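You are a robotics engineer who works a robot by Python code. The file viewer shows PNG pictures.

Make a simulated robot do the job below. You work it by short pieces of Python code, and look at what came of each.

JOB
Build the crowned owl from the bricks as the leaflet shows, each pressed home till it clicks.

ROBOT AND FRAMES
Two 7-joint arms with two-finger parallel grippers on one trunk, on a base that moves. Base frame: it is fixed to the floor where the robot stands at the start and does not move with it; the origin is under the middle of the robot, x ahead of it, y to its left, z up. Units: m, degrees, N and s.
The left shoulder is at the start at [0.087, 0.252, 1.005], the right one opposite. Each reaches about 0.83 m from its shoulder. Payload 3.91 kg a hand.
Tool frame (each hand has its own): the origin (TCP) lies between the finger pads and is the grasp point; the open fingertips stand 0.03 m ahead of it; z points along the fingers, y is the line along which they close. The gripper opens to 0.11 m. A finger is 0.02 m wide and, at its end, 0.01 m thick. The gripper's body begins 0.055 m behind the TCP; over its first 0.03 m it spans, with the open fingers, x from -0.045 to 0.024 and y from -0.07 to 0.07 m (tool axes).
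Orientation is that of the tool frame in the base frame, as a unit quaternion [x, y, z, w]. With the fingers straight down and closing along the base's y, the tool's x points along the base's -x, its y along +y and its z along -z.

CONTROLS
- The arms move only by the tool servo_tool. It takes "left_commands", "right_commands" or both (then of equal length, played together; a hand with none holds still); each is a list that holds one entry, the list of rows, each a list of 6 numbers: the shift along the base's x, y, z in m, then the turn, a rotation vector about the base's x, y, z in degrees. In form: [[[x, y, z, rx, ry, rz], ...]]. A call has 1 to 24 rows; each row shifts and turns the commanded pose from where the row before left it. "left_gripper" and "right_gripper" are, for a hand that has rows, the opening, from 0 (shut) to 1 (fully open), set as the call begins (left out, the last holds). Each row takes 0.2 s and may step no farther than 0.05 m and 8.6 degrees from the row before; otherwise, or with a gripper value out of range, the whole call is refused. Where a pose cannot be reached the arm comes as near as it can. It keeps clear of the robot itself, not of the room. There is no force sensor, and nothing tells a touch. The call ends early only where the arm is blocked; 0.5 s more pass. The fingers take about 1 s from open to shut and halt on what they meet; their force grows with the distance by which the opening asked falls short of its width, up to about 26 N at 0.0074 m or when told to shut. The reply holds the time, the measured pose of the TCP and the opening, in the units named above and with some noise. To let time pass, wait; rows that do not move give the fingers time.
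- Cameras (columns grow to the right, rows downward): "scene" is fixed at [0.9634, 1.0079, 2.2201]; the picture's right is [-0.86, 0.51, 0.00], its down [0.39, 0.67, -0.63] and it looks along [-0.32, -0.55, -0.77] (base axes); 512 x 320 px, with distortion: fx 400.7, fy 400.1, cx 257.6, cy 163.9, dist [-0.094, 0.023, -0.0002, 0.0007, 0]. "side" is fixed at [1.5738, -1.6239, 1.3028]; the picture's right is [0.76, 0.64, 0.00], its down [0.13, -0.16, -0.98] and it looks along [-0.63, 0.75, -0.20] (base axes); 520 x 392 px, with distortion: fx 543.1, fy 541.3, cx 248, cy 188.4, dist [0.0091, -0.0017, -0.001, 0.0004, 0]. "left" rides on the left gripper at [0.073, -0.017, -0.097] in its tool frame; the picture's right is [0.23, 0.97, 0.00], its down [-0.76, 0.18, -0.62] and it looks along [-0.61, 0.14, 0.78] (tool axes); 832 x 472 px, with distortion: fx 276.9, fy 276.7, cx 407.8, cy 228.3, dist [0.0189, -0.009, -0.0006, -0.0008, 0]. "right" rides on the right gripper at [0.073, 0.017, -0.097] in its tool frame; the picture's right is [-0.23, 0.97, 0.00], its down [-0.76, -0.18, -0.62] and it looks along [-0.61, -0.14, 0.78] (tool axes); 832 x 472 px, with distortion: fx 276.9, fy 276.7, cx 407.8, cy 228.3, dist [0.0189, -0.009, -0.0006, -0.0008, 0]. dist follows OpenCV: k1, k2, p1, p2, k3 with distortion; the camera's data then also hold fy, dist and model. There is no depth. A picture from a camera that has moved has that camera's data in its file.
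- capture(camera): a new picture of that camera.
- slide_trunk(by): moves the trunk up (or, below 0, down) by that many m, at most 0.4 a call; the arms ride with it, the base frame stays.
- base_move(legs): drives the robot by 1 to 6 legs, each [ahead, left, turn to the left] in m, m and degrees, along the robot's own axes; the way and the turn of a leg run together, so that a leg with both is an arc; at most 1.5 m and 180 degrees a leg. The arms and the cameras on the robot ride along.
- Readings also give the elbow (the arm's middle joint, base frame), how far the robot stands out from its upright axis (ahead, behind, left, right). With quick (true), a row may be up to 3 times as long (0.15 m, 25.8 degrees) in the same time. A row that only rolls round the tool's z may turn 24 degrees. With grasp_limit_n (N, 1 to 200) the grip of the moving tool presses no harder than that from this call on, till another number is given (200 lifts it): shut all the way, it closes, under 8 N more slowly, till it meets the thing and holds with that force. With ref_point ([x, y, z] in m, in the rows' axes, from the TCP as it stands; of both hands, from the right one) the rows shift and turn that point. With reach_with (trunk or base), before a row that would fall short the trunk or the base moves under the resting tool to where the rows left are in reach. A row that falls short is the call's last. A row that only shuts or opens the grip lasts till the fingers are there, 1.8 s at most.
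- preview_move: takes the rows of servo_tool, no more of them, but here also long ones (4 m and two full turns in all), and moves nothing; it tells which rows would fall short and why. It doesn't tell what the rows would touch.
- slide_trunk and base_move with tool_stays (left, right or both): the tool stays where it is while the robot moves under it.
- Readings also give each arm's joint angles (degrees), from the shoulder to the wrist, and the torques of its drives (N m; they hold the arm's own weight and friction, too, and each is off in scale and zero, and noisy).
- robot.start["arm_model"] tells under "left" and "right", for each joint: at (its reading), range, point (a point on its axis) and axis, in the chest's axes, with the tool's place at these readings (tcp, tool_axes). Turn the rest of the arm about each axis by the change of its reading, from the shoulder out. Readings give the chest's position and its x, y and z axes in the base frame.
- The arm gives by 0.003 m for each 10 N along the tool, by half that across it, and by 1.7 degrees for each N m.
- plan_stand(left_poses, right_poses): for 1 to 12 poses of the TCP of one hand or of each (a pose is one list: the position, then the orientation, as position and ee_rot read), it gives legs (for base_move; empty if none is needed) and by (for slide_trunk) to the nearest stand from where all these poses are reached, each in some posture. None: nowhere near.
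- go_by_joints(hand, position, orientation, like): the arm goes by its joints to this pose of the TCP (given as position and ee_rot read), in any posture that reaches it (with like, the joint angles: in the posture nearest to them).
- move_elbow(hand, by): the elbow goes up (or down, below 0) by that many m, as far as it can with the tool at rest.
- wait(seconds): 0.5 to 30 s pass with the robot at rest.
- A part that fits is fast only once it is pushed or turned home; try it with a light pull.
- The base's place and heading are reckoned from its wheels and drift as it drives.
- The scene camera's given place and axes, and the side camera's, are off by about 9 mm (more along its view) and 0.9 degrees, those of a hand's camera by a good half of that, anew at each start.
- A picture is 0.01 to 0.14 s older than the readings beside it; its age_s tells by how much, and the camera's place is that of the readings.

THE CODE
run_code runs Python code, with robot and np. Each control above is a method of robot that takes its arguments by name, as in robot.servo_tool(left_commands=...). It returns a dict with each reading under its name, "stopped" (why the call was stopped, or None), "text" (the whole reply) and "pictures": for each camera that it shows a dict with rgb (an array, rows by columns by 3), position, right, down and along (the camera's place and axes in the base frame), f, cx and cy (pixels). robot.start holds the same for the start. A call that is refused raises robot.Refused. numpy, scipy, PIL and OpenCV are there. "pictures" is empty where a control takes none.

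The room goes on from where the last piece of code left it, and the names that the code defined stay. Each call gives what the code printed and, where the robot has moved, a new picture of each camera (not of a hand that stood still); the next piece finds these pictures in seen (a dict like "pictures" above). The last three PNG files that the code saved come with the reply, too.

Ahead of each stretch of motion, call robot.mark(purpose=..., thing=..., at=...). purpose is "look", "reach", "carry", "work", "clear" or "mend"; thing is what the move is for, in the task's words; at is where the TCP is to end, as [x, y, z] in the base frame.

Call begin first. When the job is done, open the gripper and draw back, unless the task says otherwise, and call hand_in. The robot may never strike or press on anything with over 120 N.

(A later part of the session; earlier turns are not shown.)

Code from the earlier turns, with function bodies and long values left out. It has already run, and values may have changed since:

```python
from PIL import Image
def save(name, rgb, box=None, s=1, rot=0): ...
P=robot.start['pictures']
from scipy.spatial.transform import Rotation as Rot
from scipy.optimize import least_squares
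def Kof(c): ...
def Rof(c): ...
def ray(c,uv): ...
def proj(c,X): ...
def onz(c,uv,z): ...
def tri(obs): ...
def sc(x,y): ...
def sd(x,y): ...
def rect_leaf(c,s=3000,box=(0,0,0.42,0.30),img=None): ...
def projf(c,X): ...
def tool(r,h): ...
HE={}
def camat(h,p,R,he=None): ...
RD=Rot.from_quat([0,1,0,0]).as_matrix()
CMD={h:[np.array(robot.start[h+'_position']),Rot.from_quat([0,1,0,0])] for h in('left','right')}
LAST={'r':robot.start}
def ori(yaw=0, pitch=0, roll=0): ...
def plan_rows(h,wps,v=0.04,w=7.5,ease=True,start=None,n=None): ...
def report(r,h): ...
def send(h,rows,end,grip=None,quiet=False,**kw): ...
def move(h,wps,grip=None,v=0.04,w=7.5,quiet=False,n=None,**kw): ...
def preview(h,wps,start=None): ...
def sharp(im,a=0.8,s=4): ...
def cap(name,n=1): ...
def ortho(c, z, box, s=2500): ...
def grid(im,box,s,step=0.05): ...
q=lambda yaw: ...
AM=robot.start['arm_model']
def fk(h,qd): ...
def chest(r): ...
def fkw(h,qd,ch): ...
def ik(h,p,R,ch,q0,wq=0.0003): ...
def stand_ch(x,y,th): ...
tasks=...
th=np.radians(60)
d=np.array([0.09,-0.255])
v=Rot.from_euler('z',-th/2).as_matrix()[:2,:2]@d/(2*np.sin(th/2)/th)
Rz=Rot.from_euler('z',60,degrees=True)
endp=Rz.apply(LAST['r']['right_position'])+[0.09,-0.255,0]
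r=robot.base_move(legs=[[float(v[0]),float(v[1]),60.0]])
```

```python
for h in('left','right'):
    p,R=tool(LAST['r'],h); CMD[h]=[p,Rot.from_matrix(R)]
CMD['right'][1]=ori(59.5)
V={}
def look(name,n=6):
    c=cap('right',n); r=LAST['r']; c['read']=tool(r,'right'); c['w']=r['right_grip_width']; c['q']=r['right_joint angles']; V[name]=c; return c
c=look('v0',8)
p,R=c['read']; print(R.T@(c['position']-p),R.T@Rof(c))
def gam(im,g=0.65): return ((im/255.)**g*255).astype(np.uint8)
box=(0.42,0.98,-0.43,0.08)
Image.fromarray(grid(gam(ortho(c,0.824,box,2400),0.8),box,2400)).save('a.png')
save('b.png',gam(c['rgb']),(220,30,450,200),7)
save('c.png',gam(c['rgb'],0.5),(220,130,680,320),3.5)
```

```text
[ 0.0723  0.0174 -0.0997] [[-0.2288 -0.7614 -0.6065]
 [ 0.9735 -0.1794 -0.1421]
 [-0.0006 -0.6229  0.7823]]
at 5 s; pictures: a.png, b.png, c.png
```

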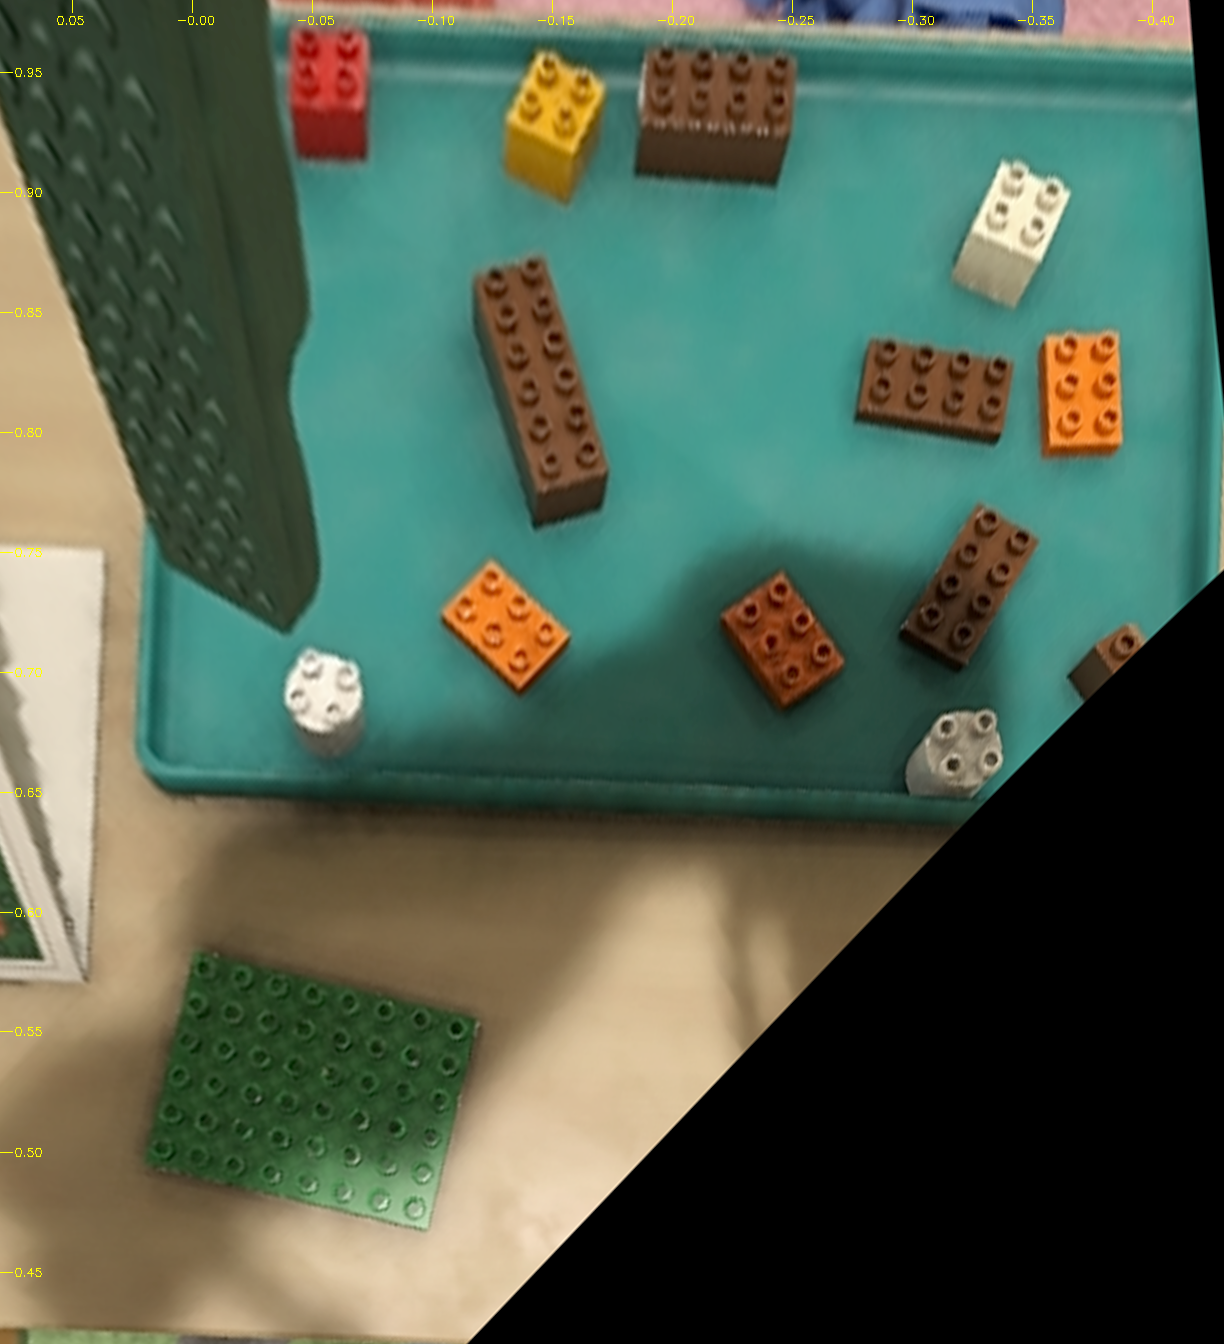

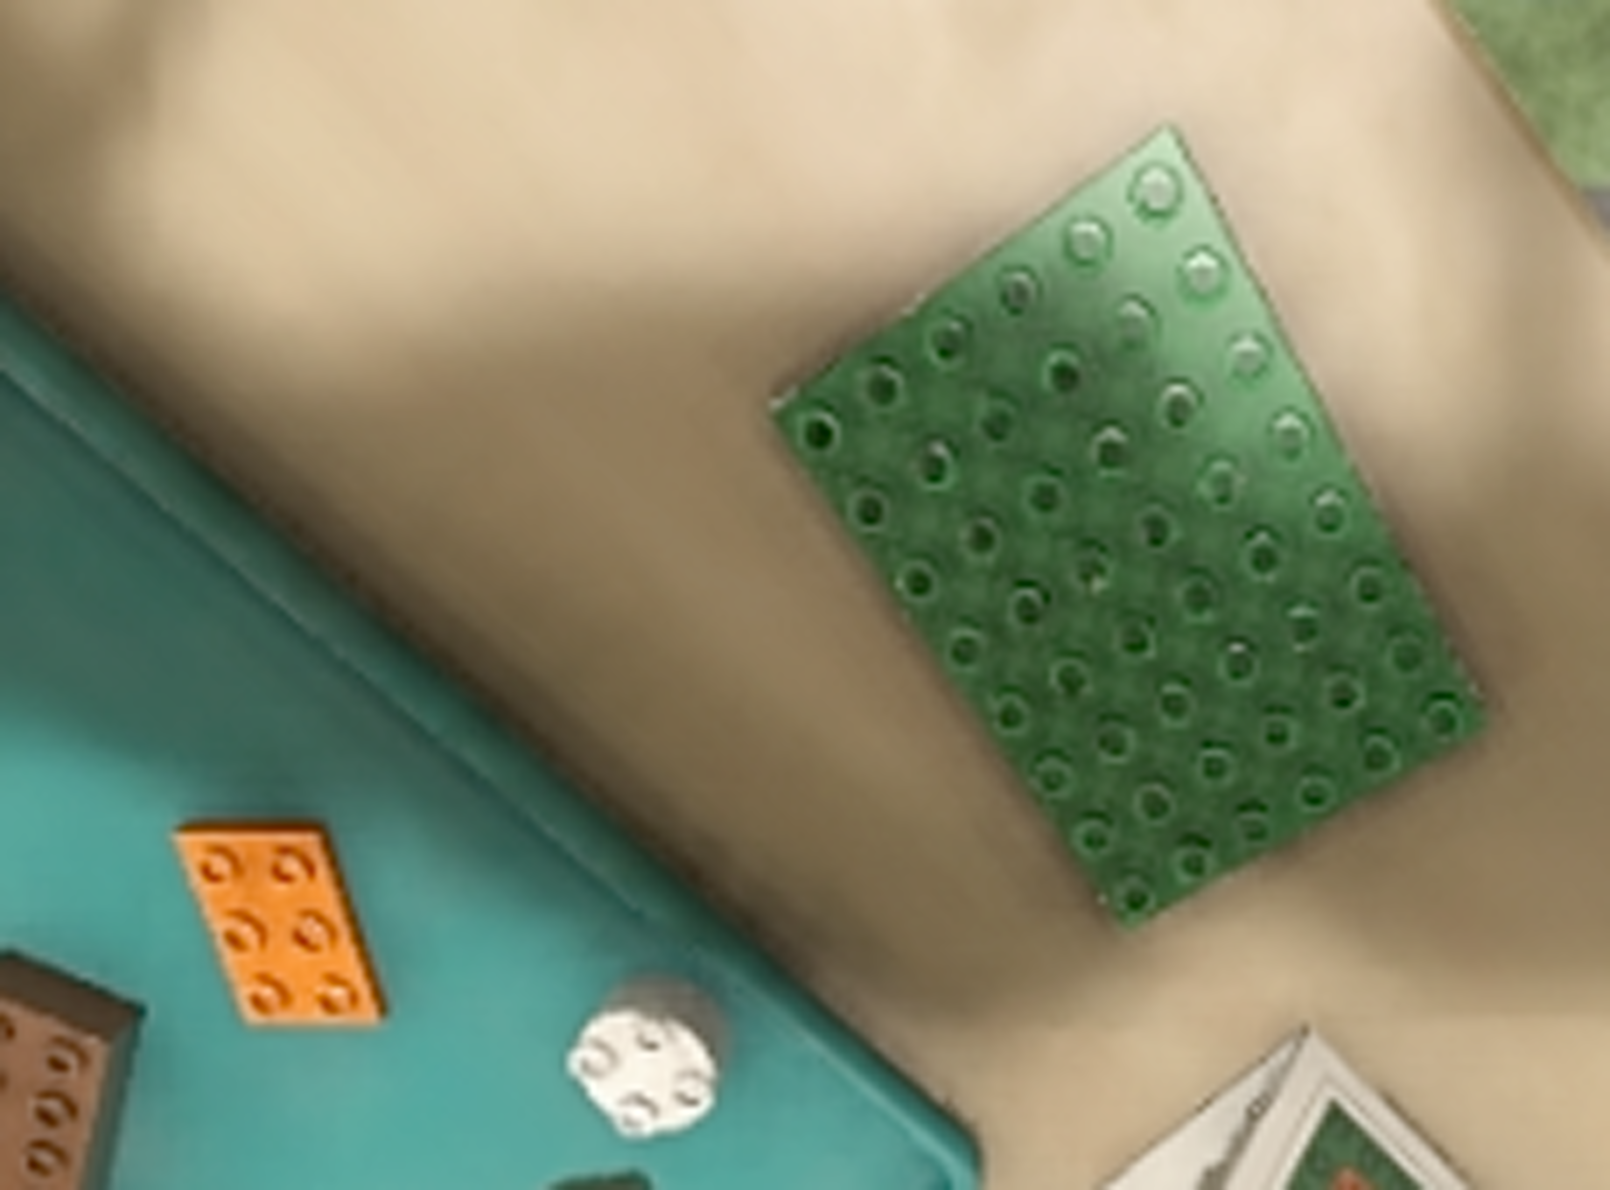

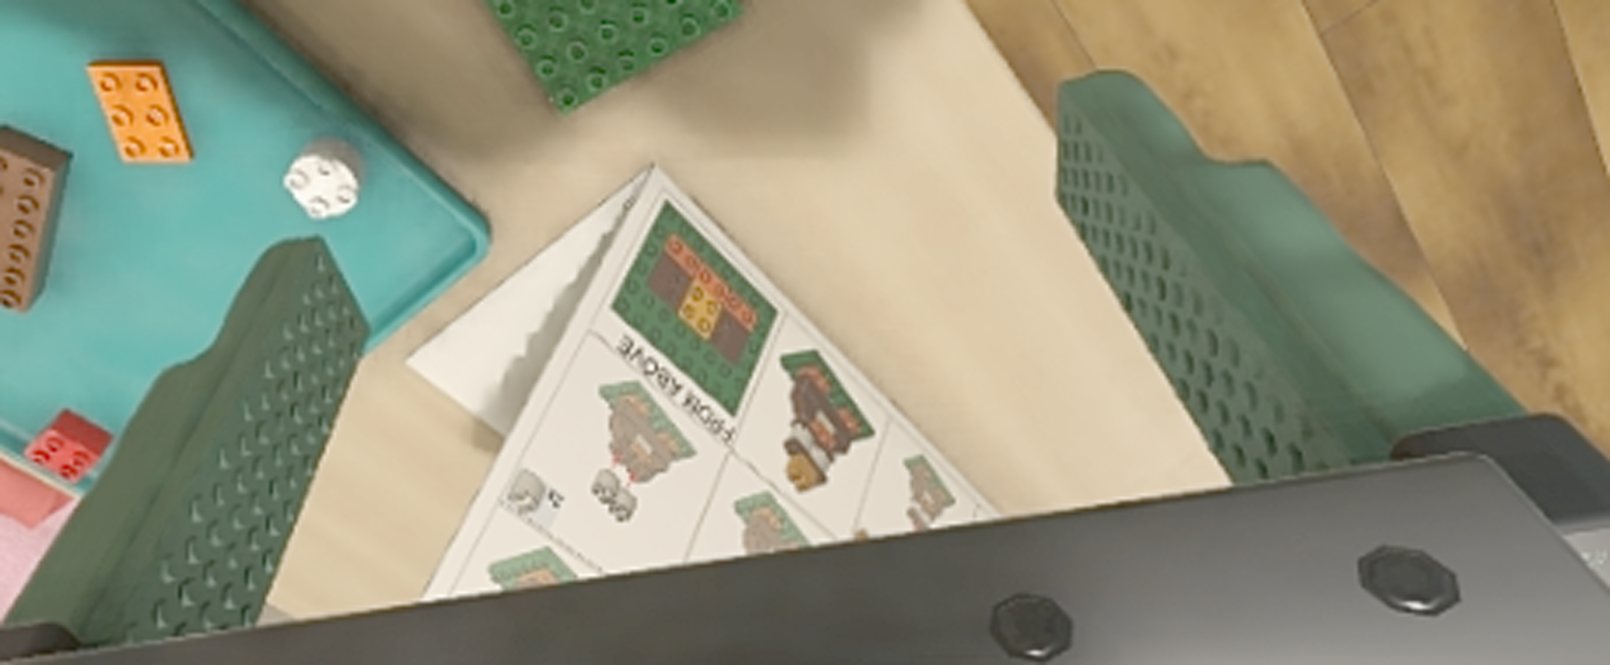

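```python
open('vis.py','w').write('''
import numpy as np, cv2
from scipy.spatial.transform import Rotation as Rot
from scipy.optimize import least_squares
from scipy.ndimage import map_coordinates
G=dict(p=0.016,gap=0.0002,hb=0.0192,hp=0.0064,hbase=0.0064,ro=0.0048,ri=0.0032,hs=0.0034,lip=0.0036)
KINDS={'base':(6,8,'hbase'),'p23':(3,2,'hp'),'p24':(2,4,'hp'),'b26':(2,6,'hb'),'b24':(2,4,'hb'),'b22':(2,2,'hb'),'slope':(2,2,'hb'),'round':(2,2,'hb')}
def studs(kind):
    nx,ny,h=KINDS[kind]
    S=[((i-(nx-1)/2)*G['p'],(j-(ny-1)/2)*G['p']) for i in range(nx) for j in range(ny)]
    if kind=='slope': S=[s for s in S if s[1]>0]
    return np.array(S)
def poly(kind):
    # convex prism along x; profile in (y,z). slope falls toward -y
    nx,ny,h=KINDS[kind]; a=nx*G['p']/2-G['gap']; b=ny*G['p']/2-G['gap']; H=G[h]
    prof=[(-b,0),(b,0),(b,H),(0,H),(-b,G['lip'])] if kind=='slope' else [(-b,0),(b,0),(b,H),(-b,H)]
    return a,np.array(prof),H
def planes(kind):
    a,prof,H=poly(kind); N=[(1,0,0),(-1,0,0)];D=[a,a]
    for i in range(len(prof)):
        e=prof[(i+1)%len(prof)]-prof[i]; n=np.array([e[1],-e[0]])/np.linalg.norm(e); N.append((0,n[0],n[1])); D.append(n@prof[i])
    return np.array(N,float),np.array(D)
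def samples(kind,eye,step=0.0015,ns=14):
    # points, tangents, class (0 body edge, 1 stud outer, 2 stud inner, 3 bottom edge)
    P=[];T=[];C=[]
    def seg(A,B,c):
        A=np.array(A,float);B=np.array(B,float);L=np.linalg.norm(B-A); n=max(int(L/step),2)
        m=min(0.0012/L,0.4)
        for s in np.linspace(m,1-m,n): P.append(A+(B-A)*s);T.append((B-A)/L);C.append(c)
    def circ(x,y,z,r,n,c):
        for t in (np.arange(n)+.5)*2*np.pi/n: P.append((x+r*np.cos(t),y+r*np.sin(t),z));T.append((-np.sin(t),np.cos(t),0));C.append(c)
    a,prof,H=poly(kind)
    if kind=='round':
        circ(0,0,H,a,60,0);circ(0,0,0,a,60,3)
        d=np.hypot(eye[0],eye[1]); t0=np.arctan2(eye[1],eye[0])
        if d>a*1.05:
            for s in(-1,1):
                t=t0+s*np.arccos(a/d); seg((a*np.cos(t),a*np.sin(t),0),(a*np.cos(t),a*np.sin(t),H),0)
    else:
        for i in range(len(prof)):
            y,z=prof[i];y2,z2=prof[(i+1)%len(prof)]
            seg((-a,y,z),(a,y,z),3 if z==0 else 0)
            for s in(-1,1): seg((s*a,y,z),(s*a,y2,z2),3 if z==z2==0 else 0)
    for x,y in studs(kind):
        circ(x,y,H+G['hs'],G['ro'],ns,1); circ(x,y,H+G['hs'],G['ri'],ns-4,2)
    return np.array(P,float),np.array(T,float),np.array(C)
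def hit_convex(o,X,N,D,eps=0.0003):
    d=X-o; den=d@N.T; num=(D-eps)-N@o
    with np.errstate(divide='ignore',invalid='ignore'): t=num/den
    t0=np.where(den<0,t,-np.inf).max(1); t1=np.where(den>0,t,np.inf).min(1)
    return (np.maximum(t0,0)<np.minimum(t1,1))
def hit_cyl(o,X,x,y,r,z0,z1):
    d=X-o; ox,oy=o[0]-x,o[1]-y
    A=d[:,0]**2+d[:,1]**2+1e-18;B=d[:,0]*ox+d[:,1]*oy;C=ox*ox+oy*oy-r*r
    q=B*B-A*C; s=np.sqrt(np.maximum(q,0)); ta=(-B-s)/A;tb=(-B+s)/A
    za=(z0-o[2])/d[:,2];zb=(z1-o[2])/d[:,2]
    t0=np.maximum(np.maximum(ta,np.minimum(za,zb)),0);t1=np.minimum(np.minimum(tb,np.maximum(za,zb)),1)
    return (q>0)&(t0<t1)
def occl(kind,o,X,grow=0.0):
    a,prof,H=poly(kind)
    h=hit_cyl(o,X,0,0,a-0.0002+grow,0.0002,H-0.0002) if kind=='round' else hit_convex(o,X,*planes(kind),eps=0.0002-grow)
    for x,y in studs(kind): h|=hit_cyl(o,X,x,y,G['ro']+0.0005,H+0.0002,H+G['hs']-0.0002)
    return h
def boxplanes(lo,hi): return np.r_[np.eye(3),-np.eye(3)],np.r_[hi,-np.array(lo)]
def grip_occl(o,X,w):
    h=hit_convex(o,X,*boxplanes((-0.045,-0.08,-0.09),(0.026,0.08,-0.053)),eps=0)
    for s in(-1,1):
        for (xx,y1,z0,z1) in((0.0105,0.0115,-0.06,0.031),(0.012,0.019,-0.06,0.011)):
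            ys=sorted([s*(w/2+0.0002),s*(w/2+y1)])
            h|=hit_convex(o,X,*boxplanes((-xx,ys[0],z0),(xx,ys[1],z1)),eps=0)
    return h
def pcam(c,Xc):
    z=np.maximum(Xc[:,2],1e-4);x=Xc[:,0]/z;y=Xc[:,1]/z;r2=np.minimum(x*x+y*y,4.0)
    k1,k2,p1,p2,k3=c['dist'];rad=1+k1*r2+k2*r2*r2
    return np.c_[c['f']*(x*rad+2*p1*x*y+p2*(r2+2*x*x))+c['cx'],c['fy']*(y*rad+p1*(r2+2*y*y)+2*p2*x*y)+c['cy']]
def feat(c):
    if 'F' not in c:
        f=(c['rgb'].astype(np.float32)/255+0.01)**0.7*255
        c['F']=[np.ascontiguousarray(cv2.GaussianBlur(f[...,k],(0,0),0.5)) for k in range(3)]
    return c['F']
def search(c,uv,tn,rng):
    F=feat(c); n=np.c_[-tn[:,1],tn[:,0]]; s=np.arange(-rng-0.75,rng+0.76,0.25)
    prof=0
    for o in(-0.7,0,0.7):
        Q=uv[:,None]+n[:,None]*s[None,:,None]+tn[:,None]*o
        prof=prof+np.stack([cv2.remap(f,Q[...,0].astype(np.float32),Q[...,1].astype(np.float32),cv2.INTER_CUBIC,borderMode=cv2.BORDER_REPLICATE) for f in F],-1)/3
    g=np.linalg.norm(prof[:,4:]-prof[:,:-4],axis=2); s=s[2:-2]
    pk=np.zeros_like(g,bool); pk[:,1:-1]=(g[:,1:-1]>=g[:,:-2])&(g[:,1:-1]>g[:,2:])
    sc=np.where(pk,g*np.exp(-0.5*(s/(0.8*rng))**2),0); k=np.clip(sc.argmax(1),1,len(s)-2); i=np.arange(len(k))
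    a,b,d=g[i,k-1],g[i,k],g[i,k+1]; off=s[k]+0.25*np.clip(0.5*(a-d)/np.minimum(a-2*b+d,-1e-6),-1,1)
    return uv+n*off[:,None],n,np.where(sc.max(1)>0,b,0)
def T4(p,R):
    M=np.eye(4);M[:3,:3]=R;M[:3,3]=p;return M
def Tv(v): return T4(v[:3],Rot.from_rotvec(v[3:]).as_matrix())
def app(M,X): return X@M[:3,:3].T+M[:3,3]
inv=np.linalg.inv
def visible(c,kind,Mco,others=(),Mct=None,w=0.11):
    eye=inv(Mco)[:3,3]; P,T,C=samples(kind,eye)
    ok=~occl(kind,eye,P); Xc=app(Mco,P)
    for k2,M2 in others:
        if np.linalg.norm(M2[:3,3]-Mco[:3,3])<0.16:
            I=inv(M2); ok&=~occl(k2,I[:3,3],app(I,Xc))
    if Mct is not None:
        I=inv(Mct); ok&=~grip_occl(I[:3,3],app(I,Xc),w)
    uv=pcam(c,Xc); H,W=c['rgb'].shape[:2]
    ok&=(Xc[:,2]>0.02)&(uv[:,0]>4)&(uv[:,0]<W-5)&(uv[:,1]>4)&(uv[:,1]<H-5)&((Xc[:,0]**2+Xc[:,1]**2)<3.5*Xc[:,2]**2)
    return P[ok],T[ok],C[ok],uv[ok]
WCL=np.array([1,0.5,0.5,0.7])
def match(c,kind,Mco,rng,others=(),Mct=None,w=0.11,wcl=None):
    wcl=WCL if wcl is None else np.array(wcl)
    P,T,C,uv=visible(c,kind,Mco,others,Mct,w)
    k=wcl[C]>0; P,T,C,uv=P[k],T[k],C[k],uv[k]
    if len(P)<8: return None
    t=pcam(c,app(Mco,P+T*1e-4))-uv; t/=np.linalg.norm(t,axis=1,keepdims=True)+1e-12
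    q,n,g=search(c,uv,t,rng); wt=np.clip((g-2)/18,0,1)*wcl[C]
    k=wt>0.03
    return dict(P=P[k],q=q[k],n=n[k],w=wt[k],C=C[k]) if k.sum()>=6 else None
def resid(c,Mco,m): return ((pcam(c,app(Mco,m['P']))-m['q'])*m['n']).sum(1)
def rob(r,w,s=0.4): return np.sign(r)*np.sqrt(w*np.log1p((r/s)**2))*s
''')
exec(open('vis.py').read())
# nominal mount, from the start reading and the given angles
HE0=T4(*HE['right']); HEc=HE0.copy()
def Tcam_nom(c): return T4(c['position'],Rof(c))
def Ttool(c): return Tcam_nom(c)@inv(HE0)
c=V['v0']
tipsuv=np.array([(311.6,197.6),(325.1,223.9),(522.2,153.6),(521.6,186.8)])
ct=camat('right',np.zeros(3),np.eye(3))
print(onz(ct,tipsuv,0.03))
cor=np.array([(768,406),(1170,123),(1493,718),(1126,932)]); cor=(cor+.5)/7-.5+[220,30]
for z in(0.80,0.805,0.81,0.815):
    X=onz(c,cor,z); print(z,X.mean(0),[round(np.linalg.norm(X[i]-X[i-1])*1000,1) for i in range(4)])
obj=np.array([(0.0478,-0.0638,0),(-0.0478,-0.0638,0),(-0.0478,0.0638,0),(0.0478,0.0638,0)])
ok,rv,tv=cv2.solvePnP(obj,cor,Kof(c),np.array(c['dist']),flags=cv2.SOLVEPNP_IPPE)
M=Tcam_nom(c)@Tv(np.r_[tv.ravel(),rv.ravel()]); print(M[:3,3],Rot.from_matrix(M[:3,:3]).as_euler('xyz',degrees=True))
save('a.png',gam(c['rgb'],0.5),(270,185,340,255),14); save('b.png',gam(c['rgb'],0.5),(510,140,590,210),14)
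```

```text
[[ 0.0061 -0.0504  0.03  ]
 [-0.0121 -0.0507  0.03  ]
 [ 0.006   0.0589  0.03  ]
 [-0.0127  0.0591  0.03  ]]
0.8 [ 0.5311 -0.0461  0.8   ] [np.float64(129.7), np.float64(95.2), np.float64(127.7), np.float64(98.1)]
0.805 [ 0.5299 -0.0469  0.805 ] [np.float64(128.2), np.float64(94.1), np.float64(126.2), np.float64(97.0)]
0.81 [ 0.5286 -0.0476  0.81  ] [np.float64(126.6), np.float64(93.0), np.float64(124.7), np.float64(95.8)]
0.815 [ 0.5273 -0.0483  0.815 ] [np.float64(125.1), np.float64(91.9), np.float64(123.2), np.float64(94.7)]
[ 0.5302 -0.0466  0.8036] [ -0.2401  -0.584  -13.3942]
at 5 s; pictures: a.png, b.png
```

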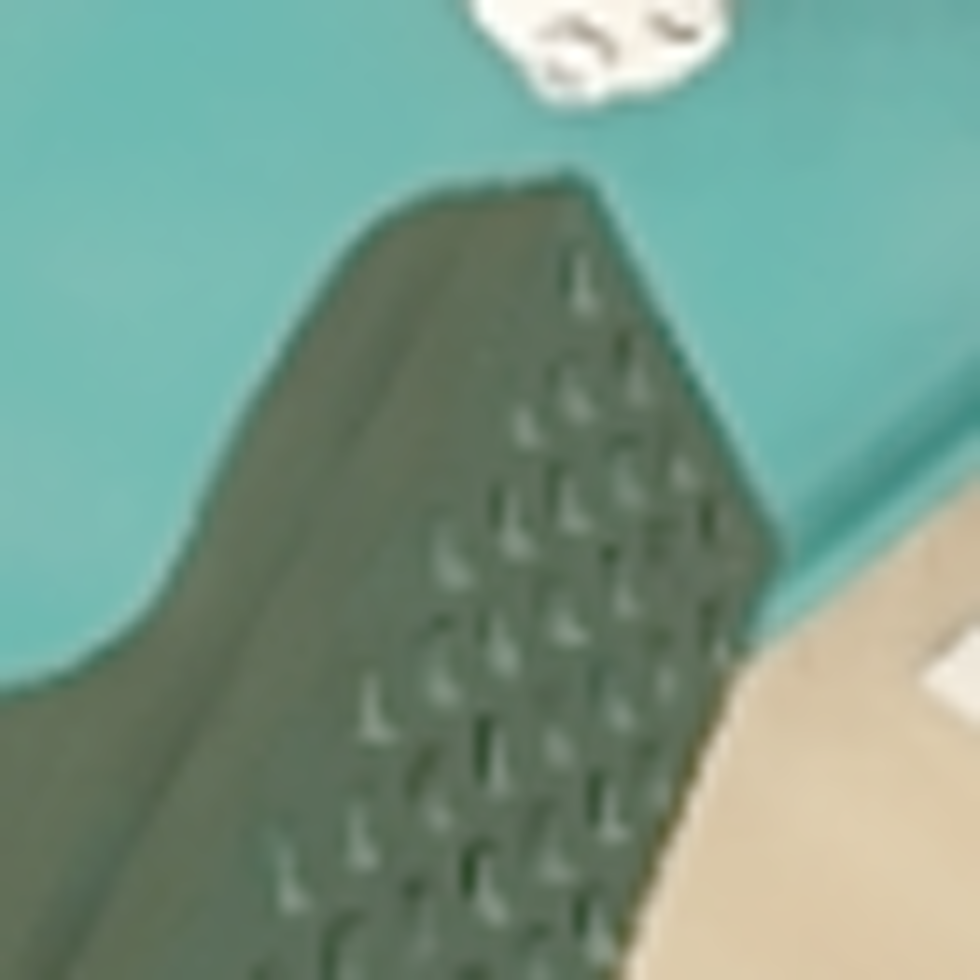

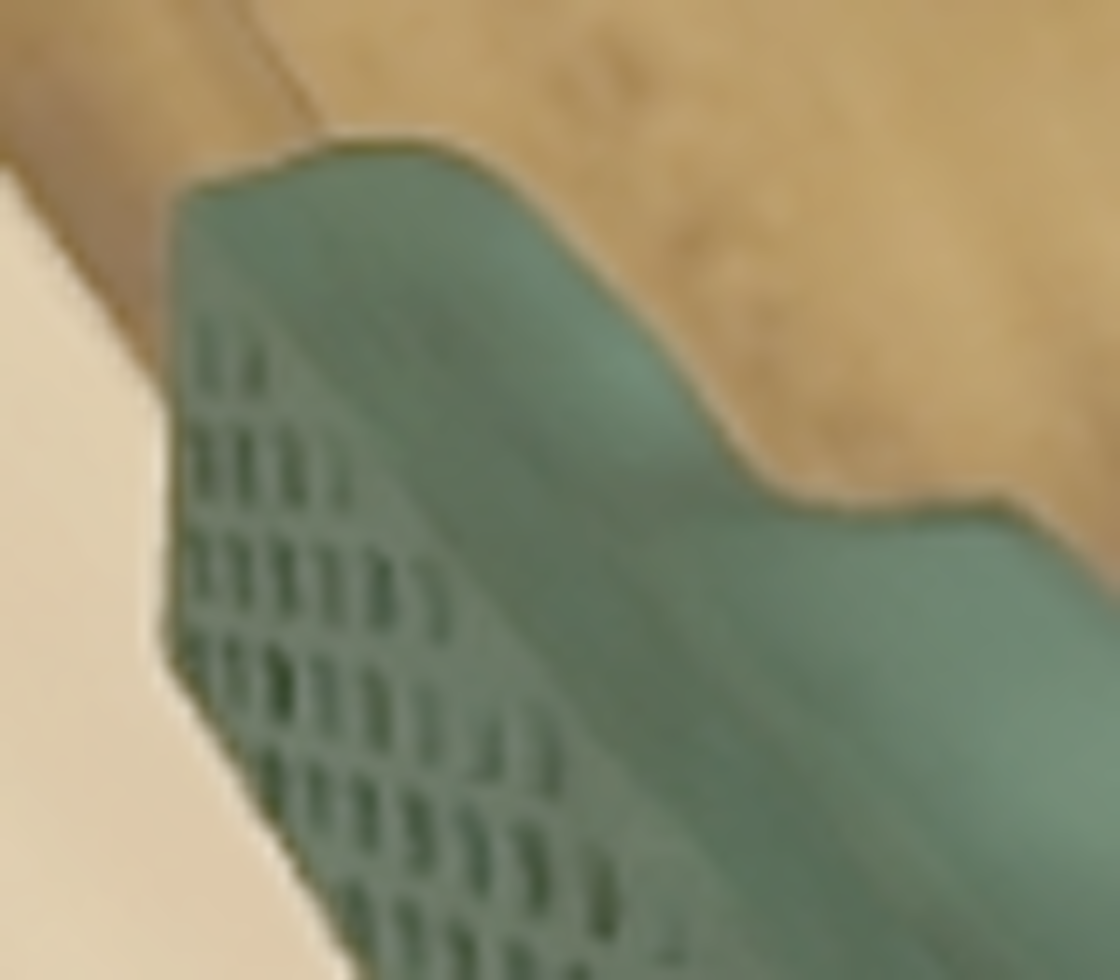

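```python
TIPS=[(0.1101,np.array([(311.3,196.8),(325.5,223.8),(521.8,153.1),(521.3,185.8)]))]
def tip_res(HEm,a):
    out=[]
    for w,uv in TIPS:
        X=np.array([(a,-w/2,0.03),(-a,-w/2,0.03),(a,w/2,0.03),(-a,w/2,0.03)])
        out.append((pcam(P['right'],app(inv(HEm),X))-uv).ravel())
    return np.concatenate(out)
s=least_squares(lambda x:np.r_[tip_res(HE0@Tv(x[:6]),x[6])/0.3,x[:3]/0.004,x[3:6]/0.006],np.r_[np.zeros(6),0.009],x_scale=0.001)
print(s.x,s.fun.round(1)); HEx=s.x[:6].copy(); HEc=HE0@Tv(HEx); TIPA=s.x[6]
def camc(c):
    M=Ttool(c)@Tv(c.get('d',np.zeros(6)))@HEc; d=dict(c); d.update(position=M[:3,3],right=M[:3,0],down=M[:3,1],along=M[:3,2]); return d
ZZ={'tray':0.804,'table':0.799}
c=V['v0']; OB={}
def from_ortho(u,v,z):
    X=[0.98-v/2400,0.08-u/2400,0.824]; return onz(camc(c),projf(c,X),z)[0]
for n,k,u,v,a in [('oA','p23',506,626,42),('oB','p23',783,637,33),('oC','p23',1083,388,1),('long','b26',541,376,15),('cream','b22',1018,212,-19),('yel','b22',556,101,-28),('red','b22',329,70,0),('decoy','b24',718,91,-3),('pA','p24',972,582,62),('pB','p24',939,384,-7),('w1','round',324,690,-20),('w2','round',964,745,8)]:
    X=from_ortho(u,v,ZZ['tray']+G[KINDS[k][2]]); OB[n]=dict(k=k,x=np.array([X[0],X[1],np.radians(a)]),on='tray',dz=0)
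X=onz(camc(c),cor,ZZ['table']+G['hbase']).mean(0); OB['base']=dict(k='base',x=np.array([X[0],X[1],np.radians(-13.4)]),on='table',dz=0)
def Tob(o,x=None,zz=None):
    x=o['x'] if x is None else x; zz=zz or ZZ
    cs,sn=np.cos(x[2]),np.sin(x[2])
    return np.array([[cs,-sn,0,x[0]],[sn,cs,0,x[1]],[0,0,1,zz[o['on']]+o['dz']],[0,0,0,1.]])
def Mcw(c): return inv(Ttool(c)@Tv(c.get('d',np.zeros(6)))@HEc)
def scene_of(c):
    M=Mcw(c); return {n:(OB[n]['k'],M@Tob(OB[n])) for n in c['obs']}
def draw(c,items,box,s,name,g=0.65,extra=()):
    im=gam(c['rgb'],g)[box[1]:box[3],box[0]:box[2]]; im=cv2.resize(im,None,fx=s,fy=s,interpolation=cv2.INTER_CUBIC)
    for n,(k,M) in items.items():
        Pp,T,C,uv=visible(c,k,M,[v for m,v in items.items() if m!=n],inv(HEc),c['w'])
        for (u,v),cl in zip((uv-box[:2]+.5)*s-.5,C): cv2.circle(im,(int(round(u)),int(round(v))),1,[(255,0,255),(255,255,0),(0,255,255),(255,0,0)][cl],-1)
    for uv in extra:
        for u,v in (np.array(uv).reshape(-1,2)-box[:2]+.5)*s-.5: cv2.circle(im,(int(round(u)),int(round(v))),2,(0,0,255),-1)
    if name: Image.fromarray(im).save(name)
    return im
def fit_one(c,n,rngs=(4,3,2,1.5,1.2),freez=False):
    o=OB[n]; M=Mcw(c); oth=[v for m,v in scene_of(c).items() if m!=n]; x=np.r_[o['x'],0]
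    def TT(x): 
        T=Tob(o,x); T[2,3]+=x[3]*freez; return M@T
    for rg in rngs:
        m=match(c,o['k'],TT(x),rg,oth,inv(HEc),c['w'],wcl=(1,0.0,0.0,0.7) if rg>2.5 and o['k']!='round' else None)
        if m is None: return None
        x=least_squares(lambda y:np.r_[rob(resid(c,TT(y),m),m['w'],0.3*rg),(y-x)*[30,30,1,30]],x,x_scale=[1e-3,1e-3,0.02,1e-3]).x
    r=resid(c,TT(x),m); return x,np.sqrt(np.average(r**2,weights=m['w'])),len(r)
c['obs']=list(OB)
for n in OB:
    f=fit_one(c,n); OB[n]['x']=f[0][:3]; f2=fit_one(c,n,(2,1.5,1.2),True)
    print(n,f[0][:2],np.degrees(f[0][2]).round(1),round(f[1],2),f[2],'free dz',round(f2[0][3]*1000,1))
draw(c,scene_of(c),(20,0,280,280),5,'a.png');draw(c,scene_of(c),(230,30,450,210),7,'b.png');
```

```text
[-0.0044 -0.001  -0.0022  0.0013 -0.0019 -0.0014  0.0093] [ 0.1  0.6 -0.1 -0.5  0.6 -0.5 -0.7  0.4 -1.1 -0.3 -0.6  0.2 -0.3 -0.2]
oA [ 0.7334 -0.1371] 46.5 0.36 308 free dz -0.4
oB [ 0.7275 -0.2574] 35.2 0.44 298 free dz -1.0
oC [ 0.8355 -0.3876] 2.2 0.42 300 free dz -2.8
long [ 0.8304 -0.1478] 1.9 0.6 225 free dz -10.6
cream [ 0.8975 -0.3528] -24.3 0.34 245 free dz 0.9
yel [ 0.9427 -0.1576] -24.9 0.41 242 free dz -2.2
red [ 0.956  -0.0621] -2.5 0.47 127 free dz -13.9
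decoy [ 0.9475 -0.2256] -3.5 0.44 387 free dz -5.5
pA [ 0.7511 -0.3389] 59.0 0.43 386 free dz -2.1
pB [ 0.8368 -0.3234] -9.5 0.43 371 free dz -4.4
w1 [ 0.6949 -0.0599] -18.6 0.43 178 free dz -1.0
w2 [ 0.6717 -0.3287] 8.1 0.5 180 free dz 3.4
base [ 0.5323 -0.0524] -13.4 0.57 1589 free dz 2.0
at 5 s; pictures: a.png, b.png
```

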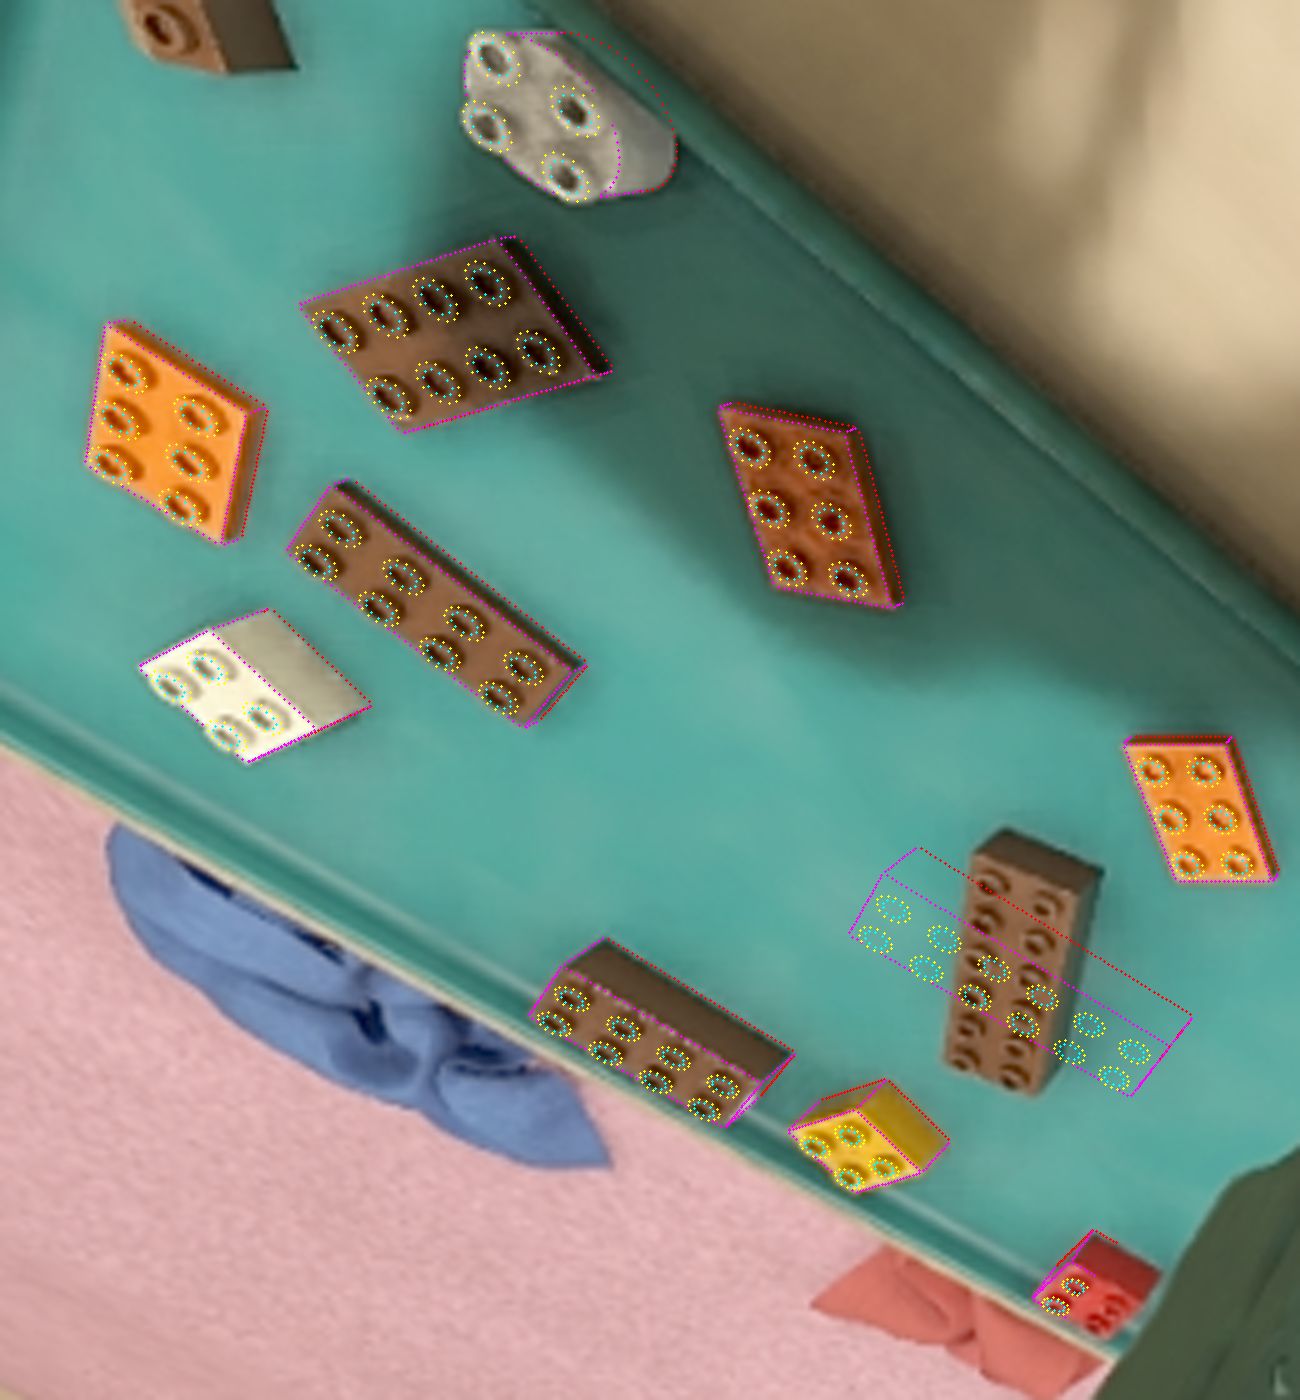

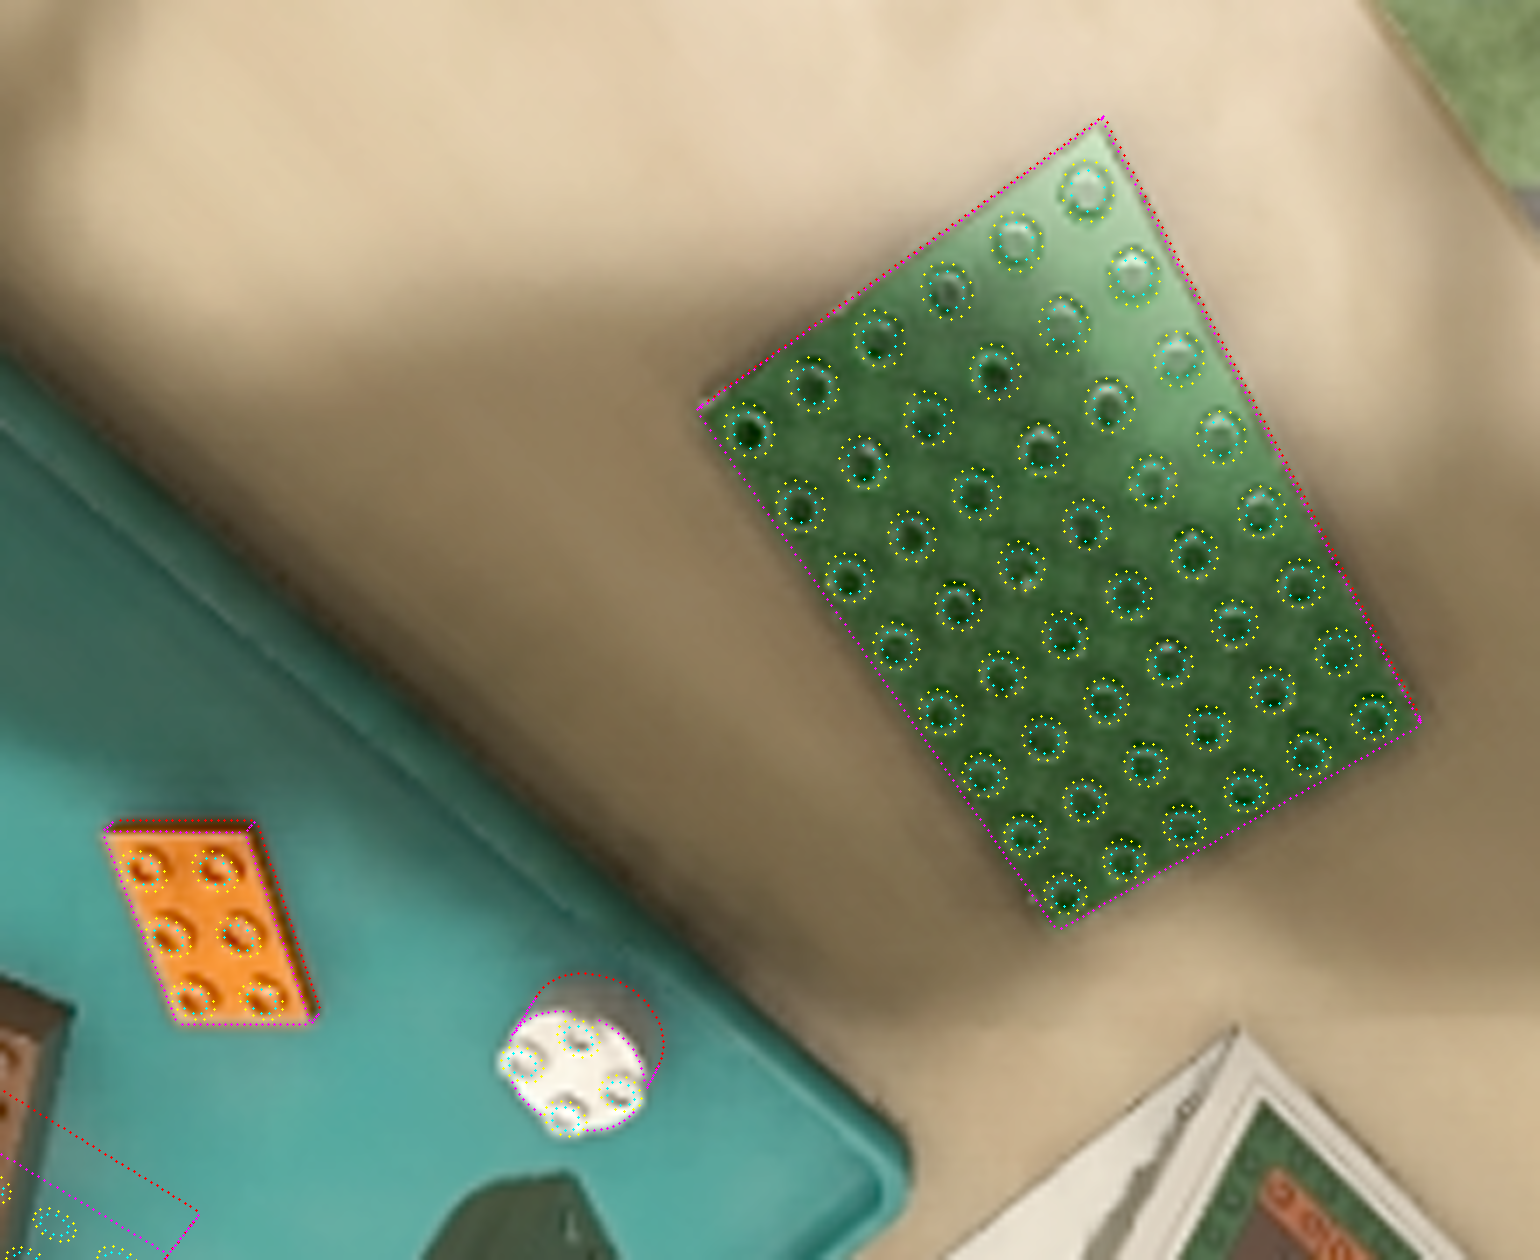

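```python
c=V['v0']
X=from_ortho(541,376,ZZ['tray']+G['hb']); OB['long']['x']=np.array([X[0],X[1],np.radians(-75)]); f=fit_one(c,'long'); OB['long']['x']=f[0][:3]; print(f)
X=from_ortho(329,62,ZZ['tray']+G['hb']); OB['red']['x']=np.array([X[0],X[1],np.radians(0)]); f=fit_one(c,'red'); OB['red']['x']=f[0][:3]; print(f)
CMD['right'][0]=Ttool(c)[:3,3]; print(CMD['right'][0],Rot.from_matrix(Ttool(c)[:3,:3]@RD.T).as_euler('xyz',degrees=True))
a=OB['oA']['x']; wp=[((0.70,-0.14,0.99),ori(49)),((a[0],a[1],0.925),ori(np.degrees(a[2])))]
r=preview('right',wp+[((a[0],a[1],0.84),None)])
if 'every row' in r['text']:
    robot.mark(purpose='reach',thing='first orange 2x3 plate (foot)',at=[float(a[0]),float(a[1]),0.837])
    r=move('right',wp,grip=0.5); print(r['text'])
    c=look('v1'); c['obs']=list(OB); print(Ttool(c)[:3,3])
    draw(c,scene_of(c),(0,0,832,300),2,'a.png')
```

```text
(array([ 0.8289, -0.1511, -1.2796,  0.    ]), np.float64(0.39501779142589194), 552)
(array([ 0.956 , -0.0622, -0.0446,  0.    ]), np.float64(0.4649000587915052), 126)
[ 0.4742 -0.0555  1.1308] [-0.0428  0.0485 59.3838]
every row is in reach
right t 7.8 p [ 0.7321 -0.1369  0.9233] err mm [-1.3  0.2 -1.7] deg [ 0.11  0.05 -0.05] w 0.0556 stop None 
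   q [151.4, 84.8, -98.7, 106.4, -82.7, 105.6, -144.5] tau [9.12, -5.53, 7.99, -0.92, -0.01, 0.09, 0.06]
time_s: 7.8
left_position: [0.1386, 0.3832, 1.0517]
left_ee_rot: [-0.368, 0.85, 0.223, 0.304]
left_grip_width: 0.11
left_joint angles: [146.4, 57.5, -82.0, 113.7, -106.2, 84.4, -136.6]
left_joint torques: [12.51, -3.4, 6.75, -1.52, -0.59, -0.43, -0.1]
left_elbow: [-0.2181, 0.2448, 1.0828]
right_position: [0.7321, -0.1369, 0.9233]
right_ee_rot: [-0.394, 0.919, 0.001, 0.0]
right_grip_width: 0.0556
right_joint angles: [151.4, 84.8, -98.7, 106.4, -82.7, 105.6, -144.5]
right_joint torques: [9.12, -5.53, 7.99, -0.92, -0.01, 0.09, 0.06]
right_elbow: [0.6654, -0.4238, 1.026]
right joints allow a turn about the tool's z of: [310.0, -20.0]
trunk travel left (down, up): [-0.266, 0.248]
robot x, y, heading: [0.0917, -0.2515, 59.5]
stands out: [0.612, 0.32, 0.587, 0.644]
chest position: [0.1252, -0.1935, 1.0153]
chest axes: [[0.413, 0.7015, -0.5808], [-0.8618, 0.5073, -0.0001], [0.2946, 0.5006, 0.814]]
[ 0.7341 -0.1386  0.9245]
at 8 s; pictures: scene, right, side, a.png
```

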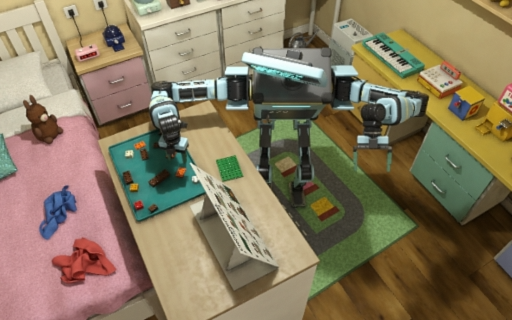

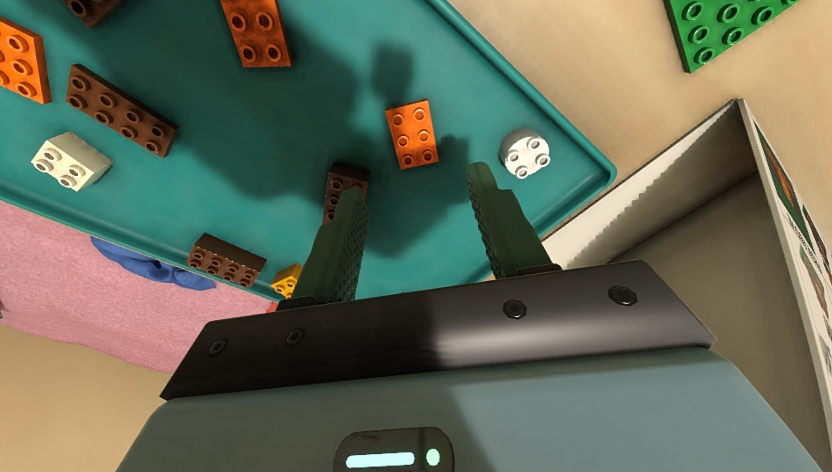

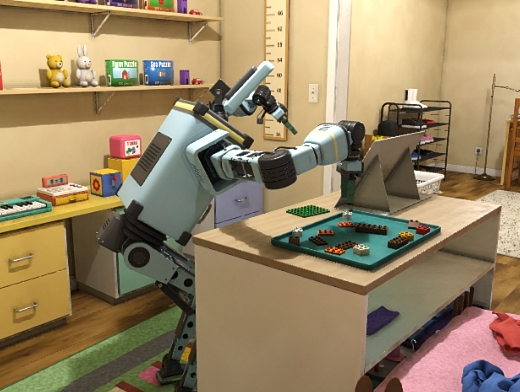

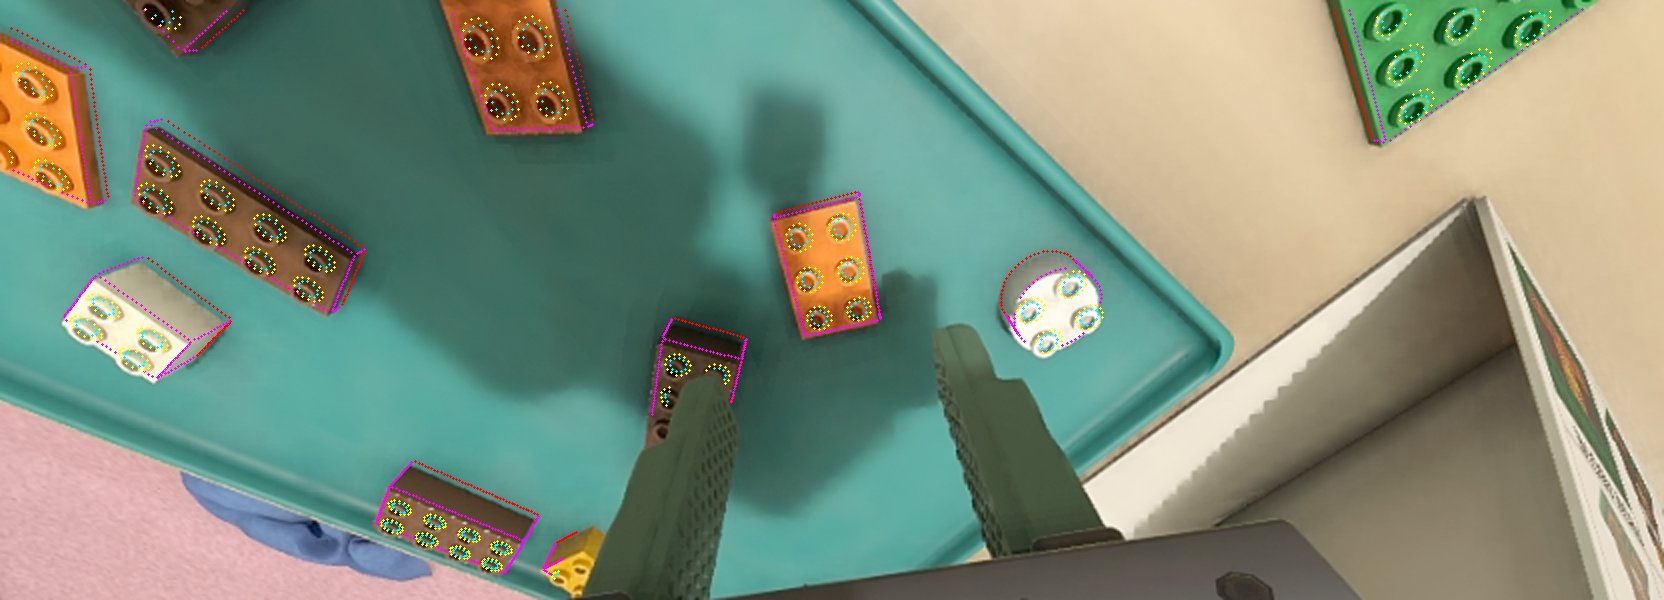

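```python
def show_pose(c):
    T=Ttool(c); return np.r_[T[:3,3]*1000,Rot.from_matrix(T[:3,:3]@RD.T).as_euler('xyz',degrees=True)].round(2)
print('v1',show_pose(V['v1']),V['v1']['sd']*1000)
print('seen',show_pose(seen['right']),seen['right']['age_s'])
for i in range(4):
    q_=robot.capture(camera='right')['pictures']['right']; print(show_pose(q_),q_['age_s'],np.std(q_['rgb'].astype(float)-V['v1']['rgb']))
c=V['v1']
save('a.png',gam(c['rgb']),(370,85,560,200),8)
save('b.png',gam(c['rgb'],0.5),(325,150,505,230),9)
save('c.png',gam(c['rgb']),(650,0,810,90),9)
```

```text
v1 [ 734.11 -138.57  924.48    0.05    0.08   46.43] [0. 0. 0. 0. 0. 0.]
seen [ 734.11 -138.57  924.48    0.05    0.08   46.43] 0.037
[ 734.11 -138.57  924.48    0.05    0.08   46.43] 0.037 2.967553909893792
[ 734.11 -138.57  924.48    0.05    0.08   46.43] 0.037 3.039883961163964
[ 734.11 -138.57  924.48    0.05    0.08   46.43] 0.037 1.2710405509339724
[ 734.11 -138.57  924.48    0.05    0.08   46.43] 0.037 2.563721817542398
at 8 s; pictures: a.png, b.png, c.png
```

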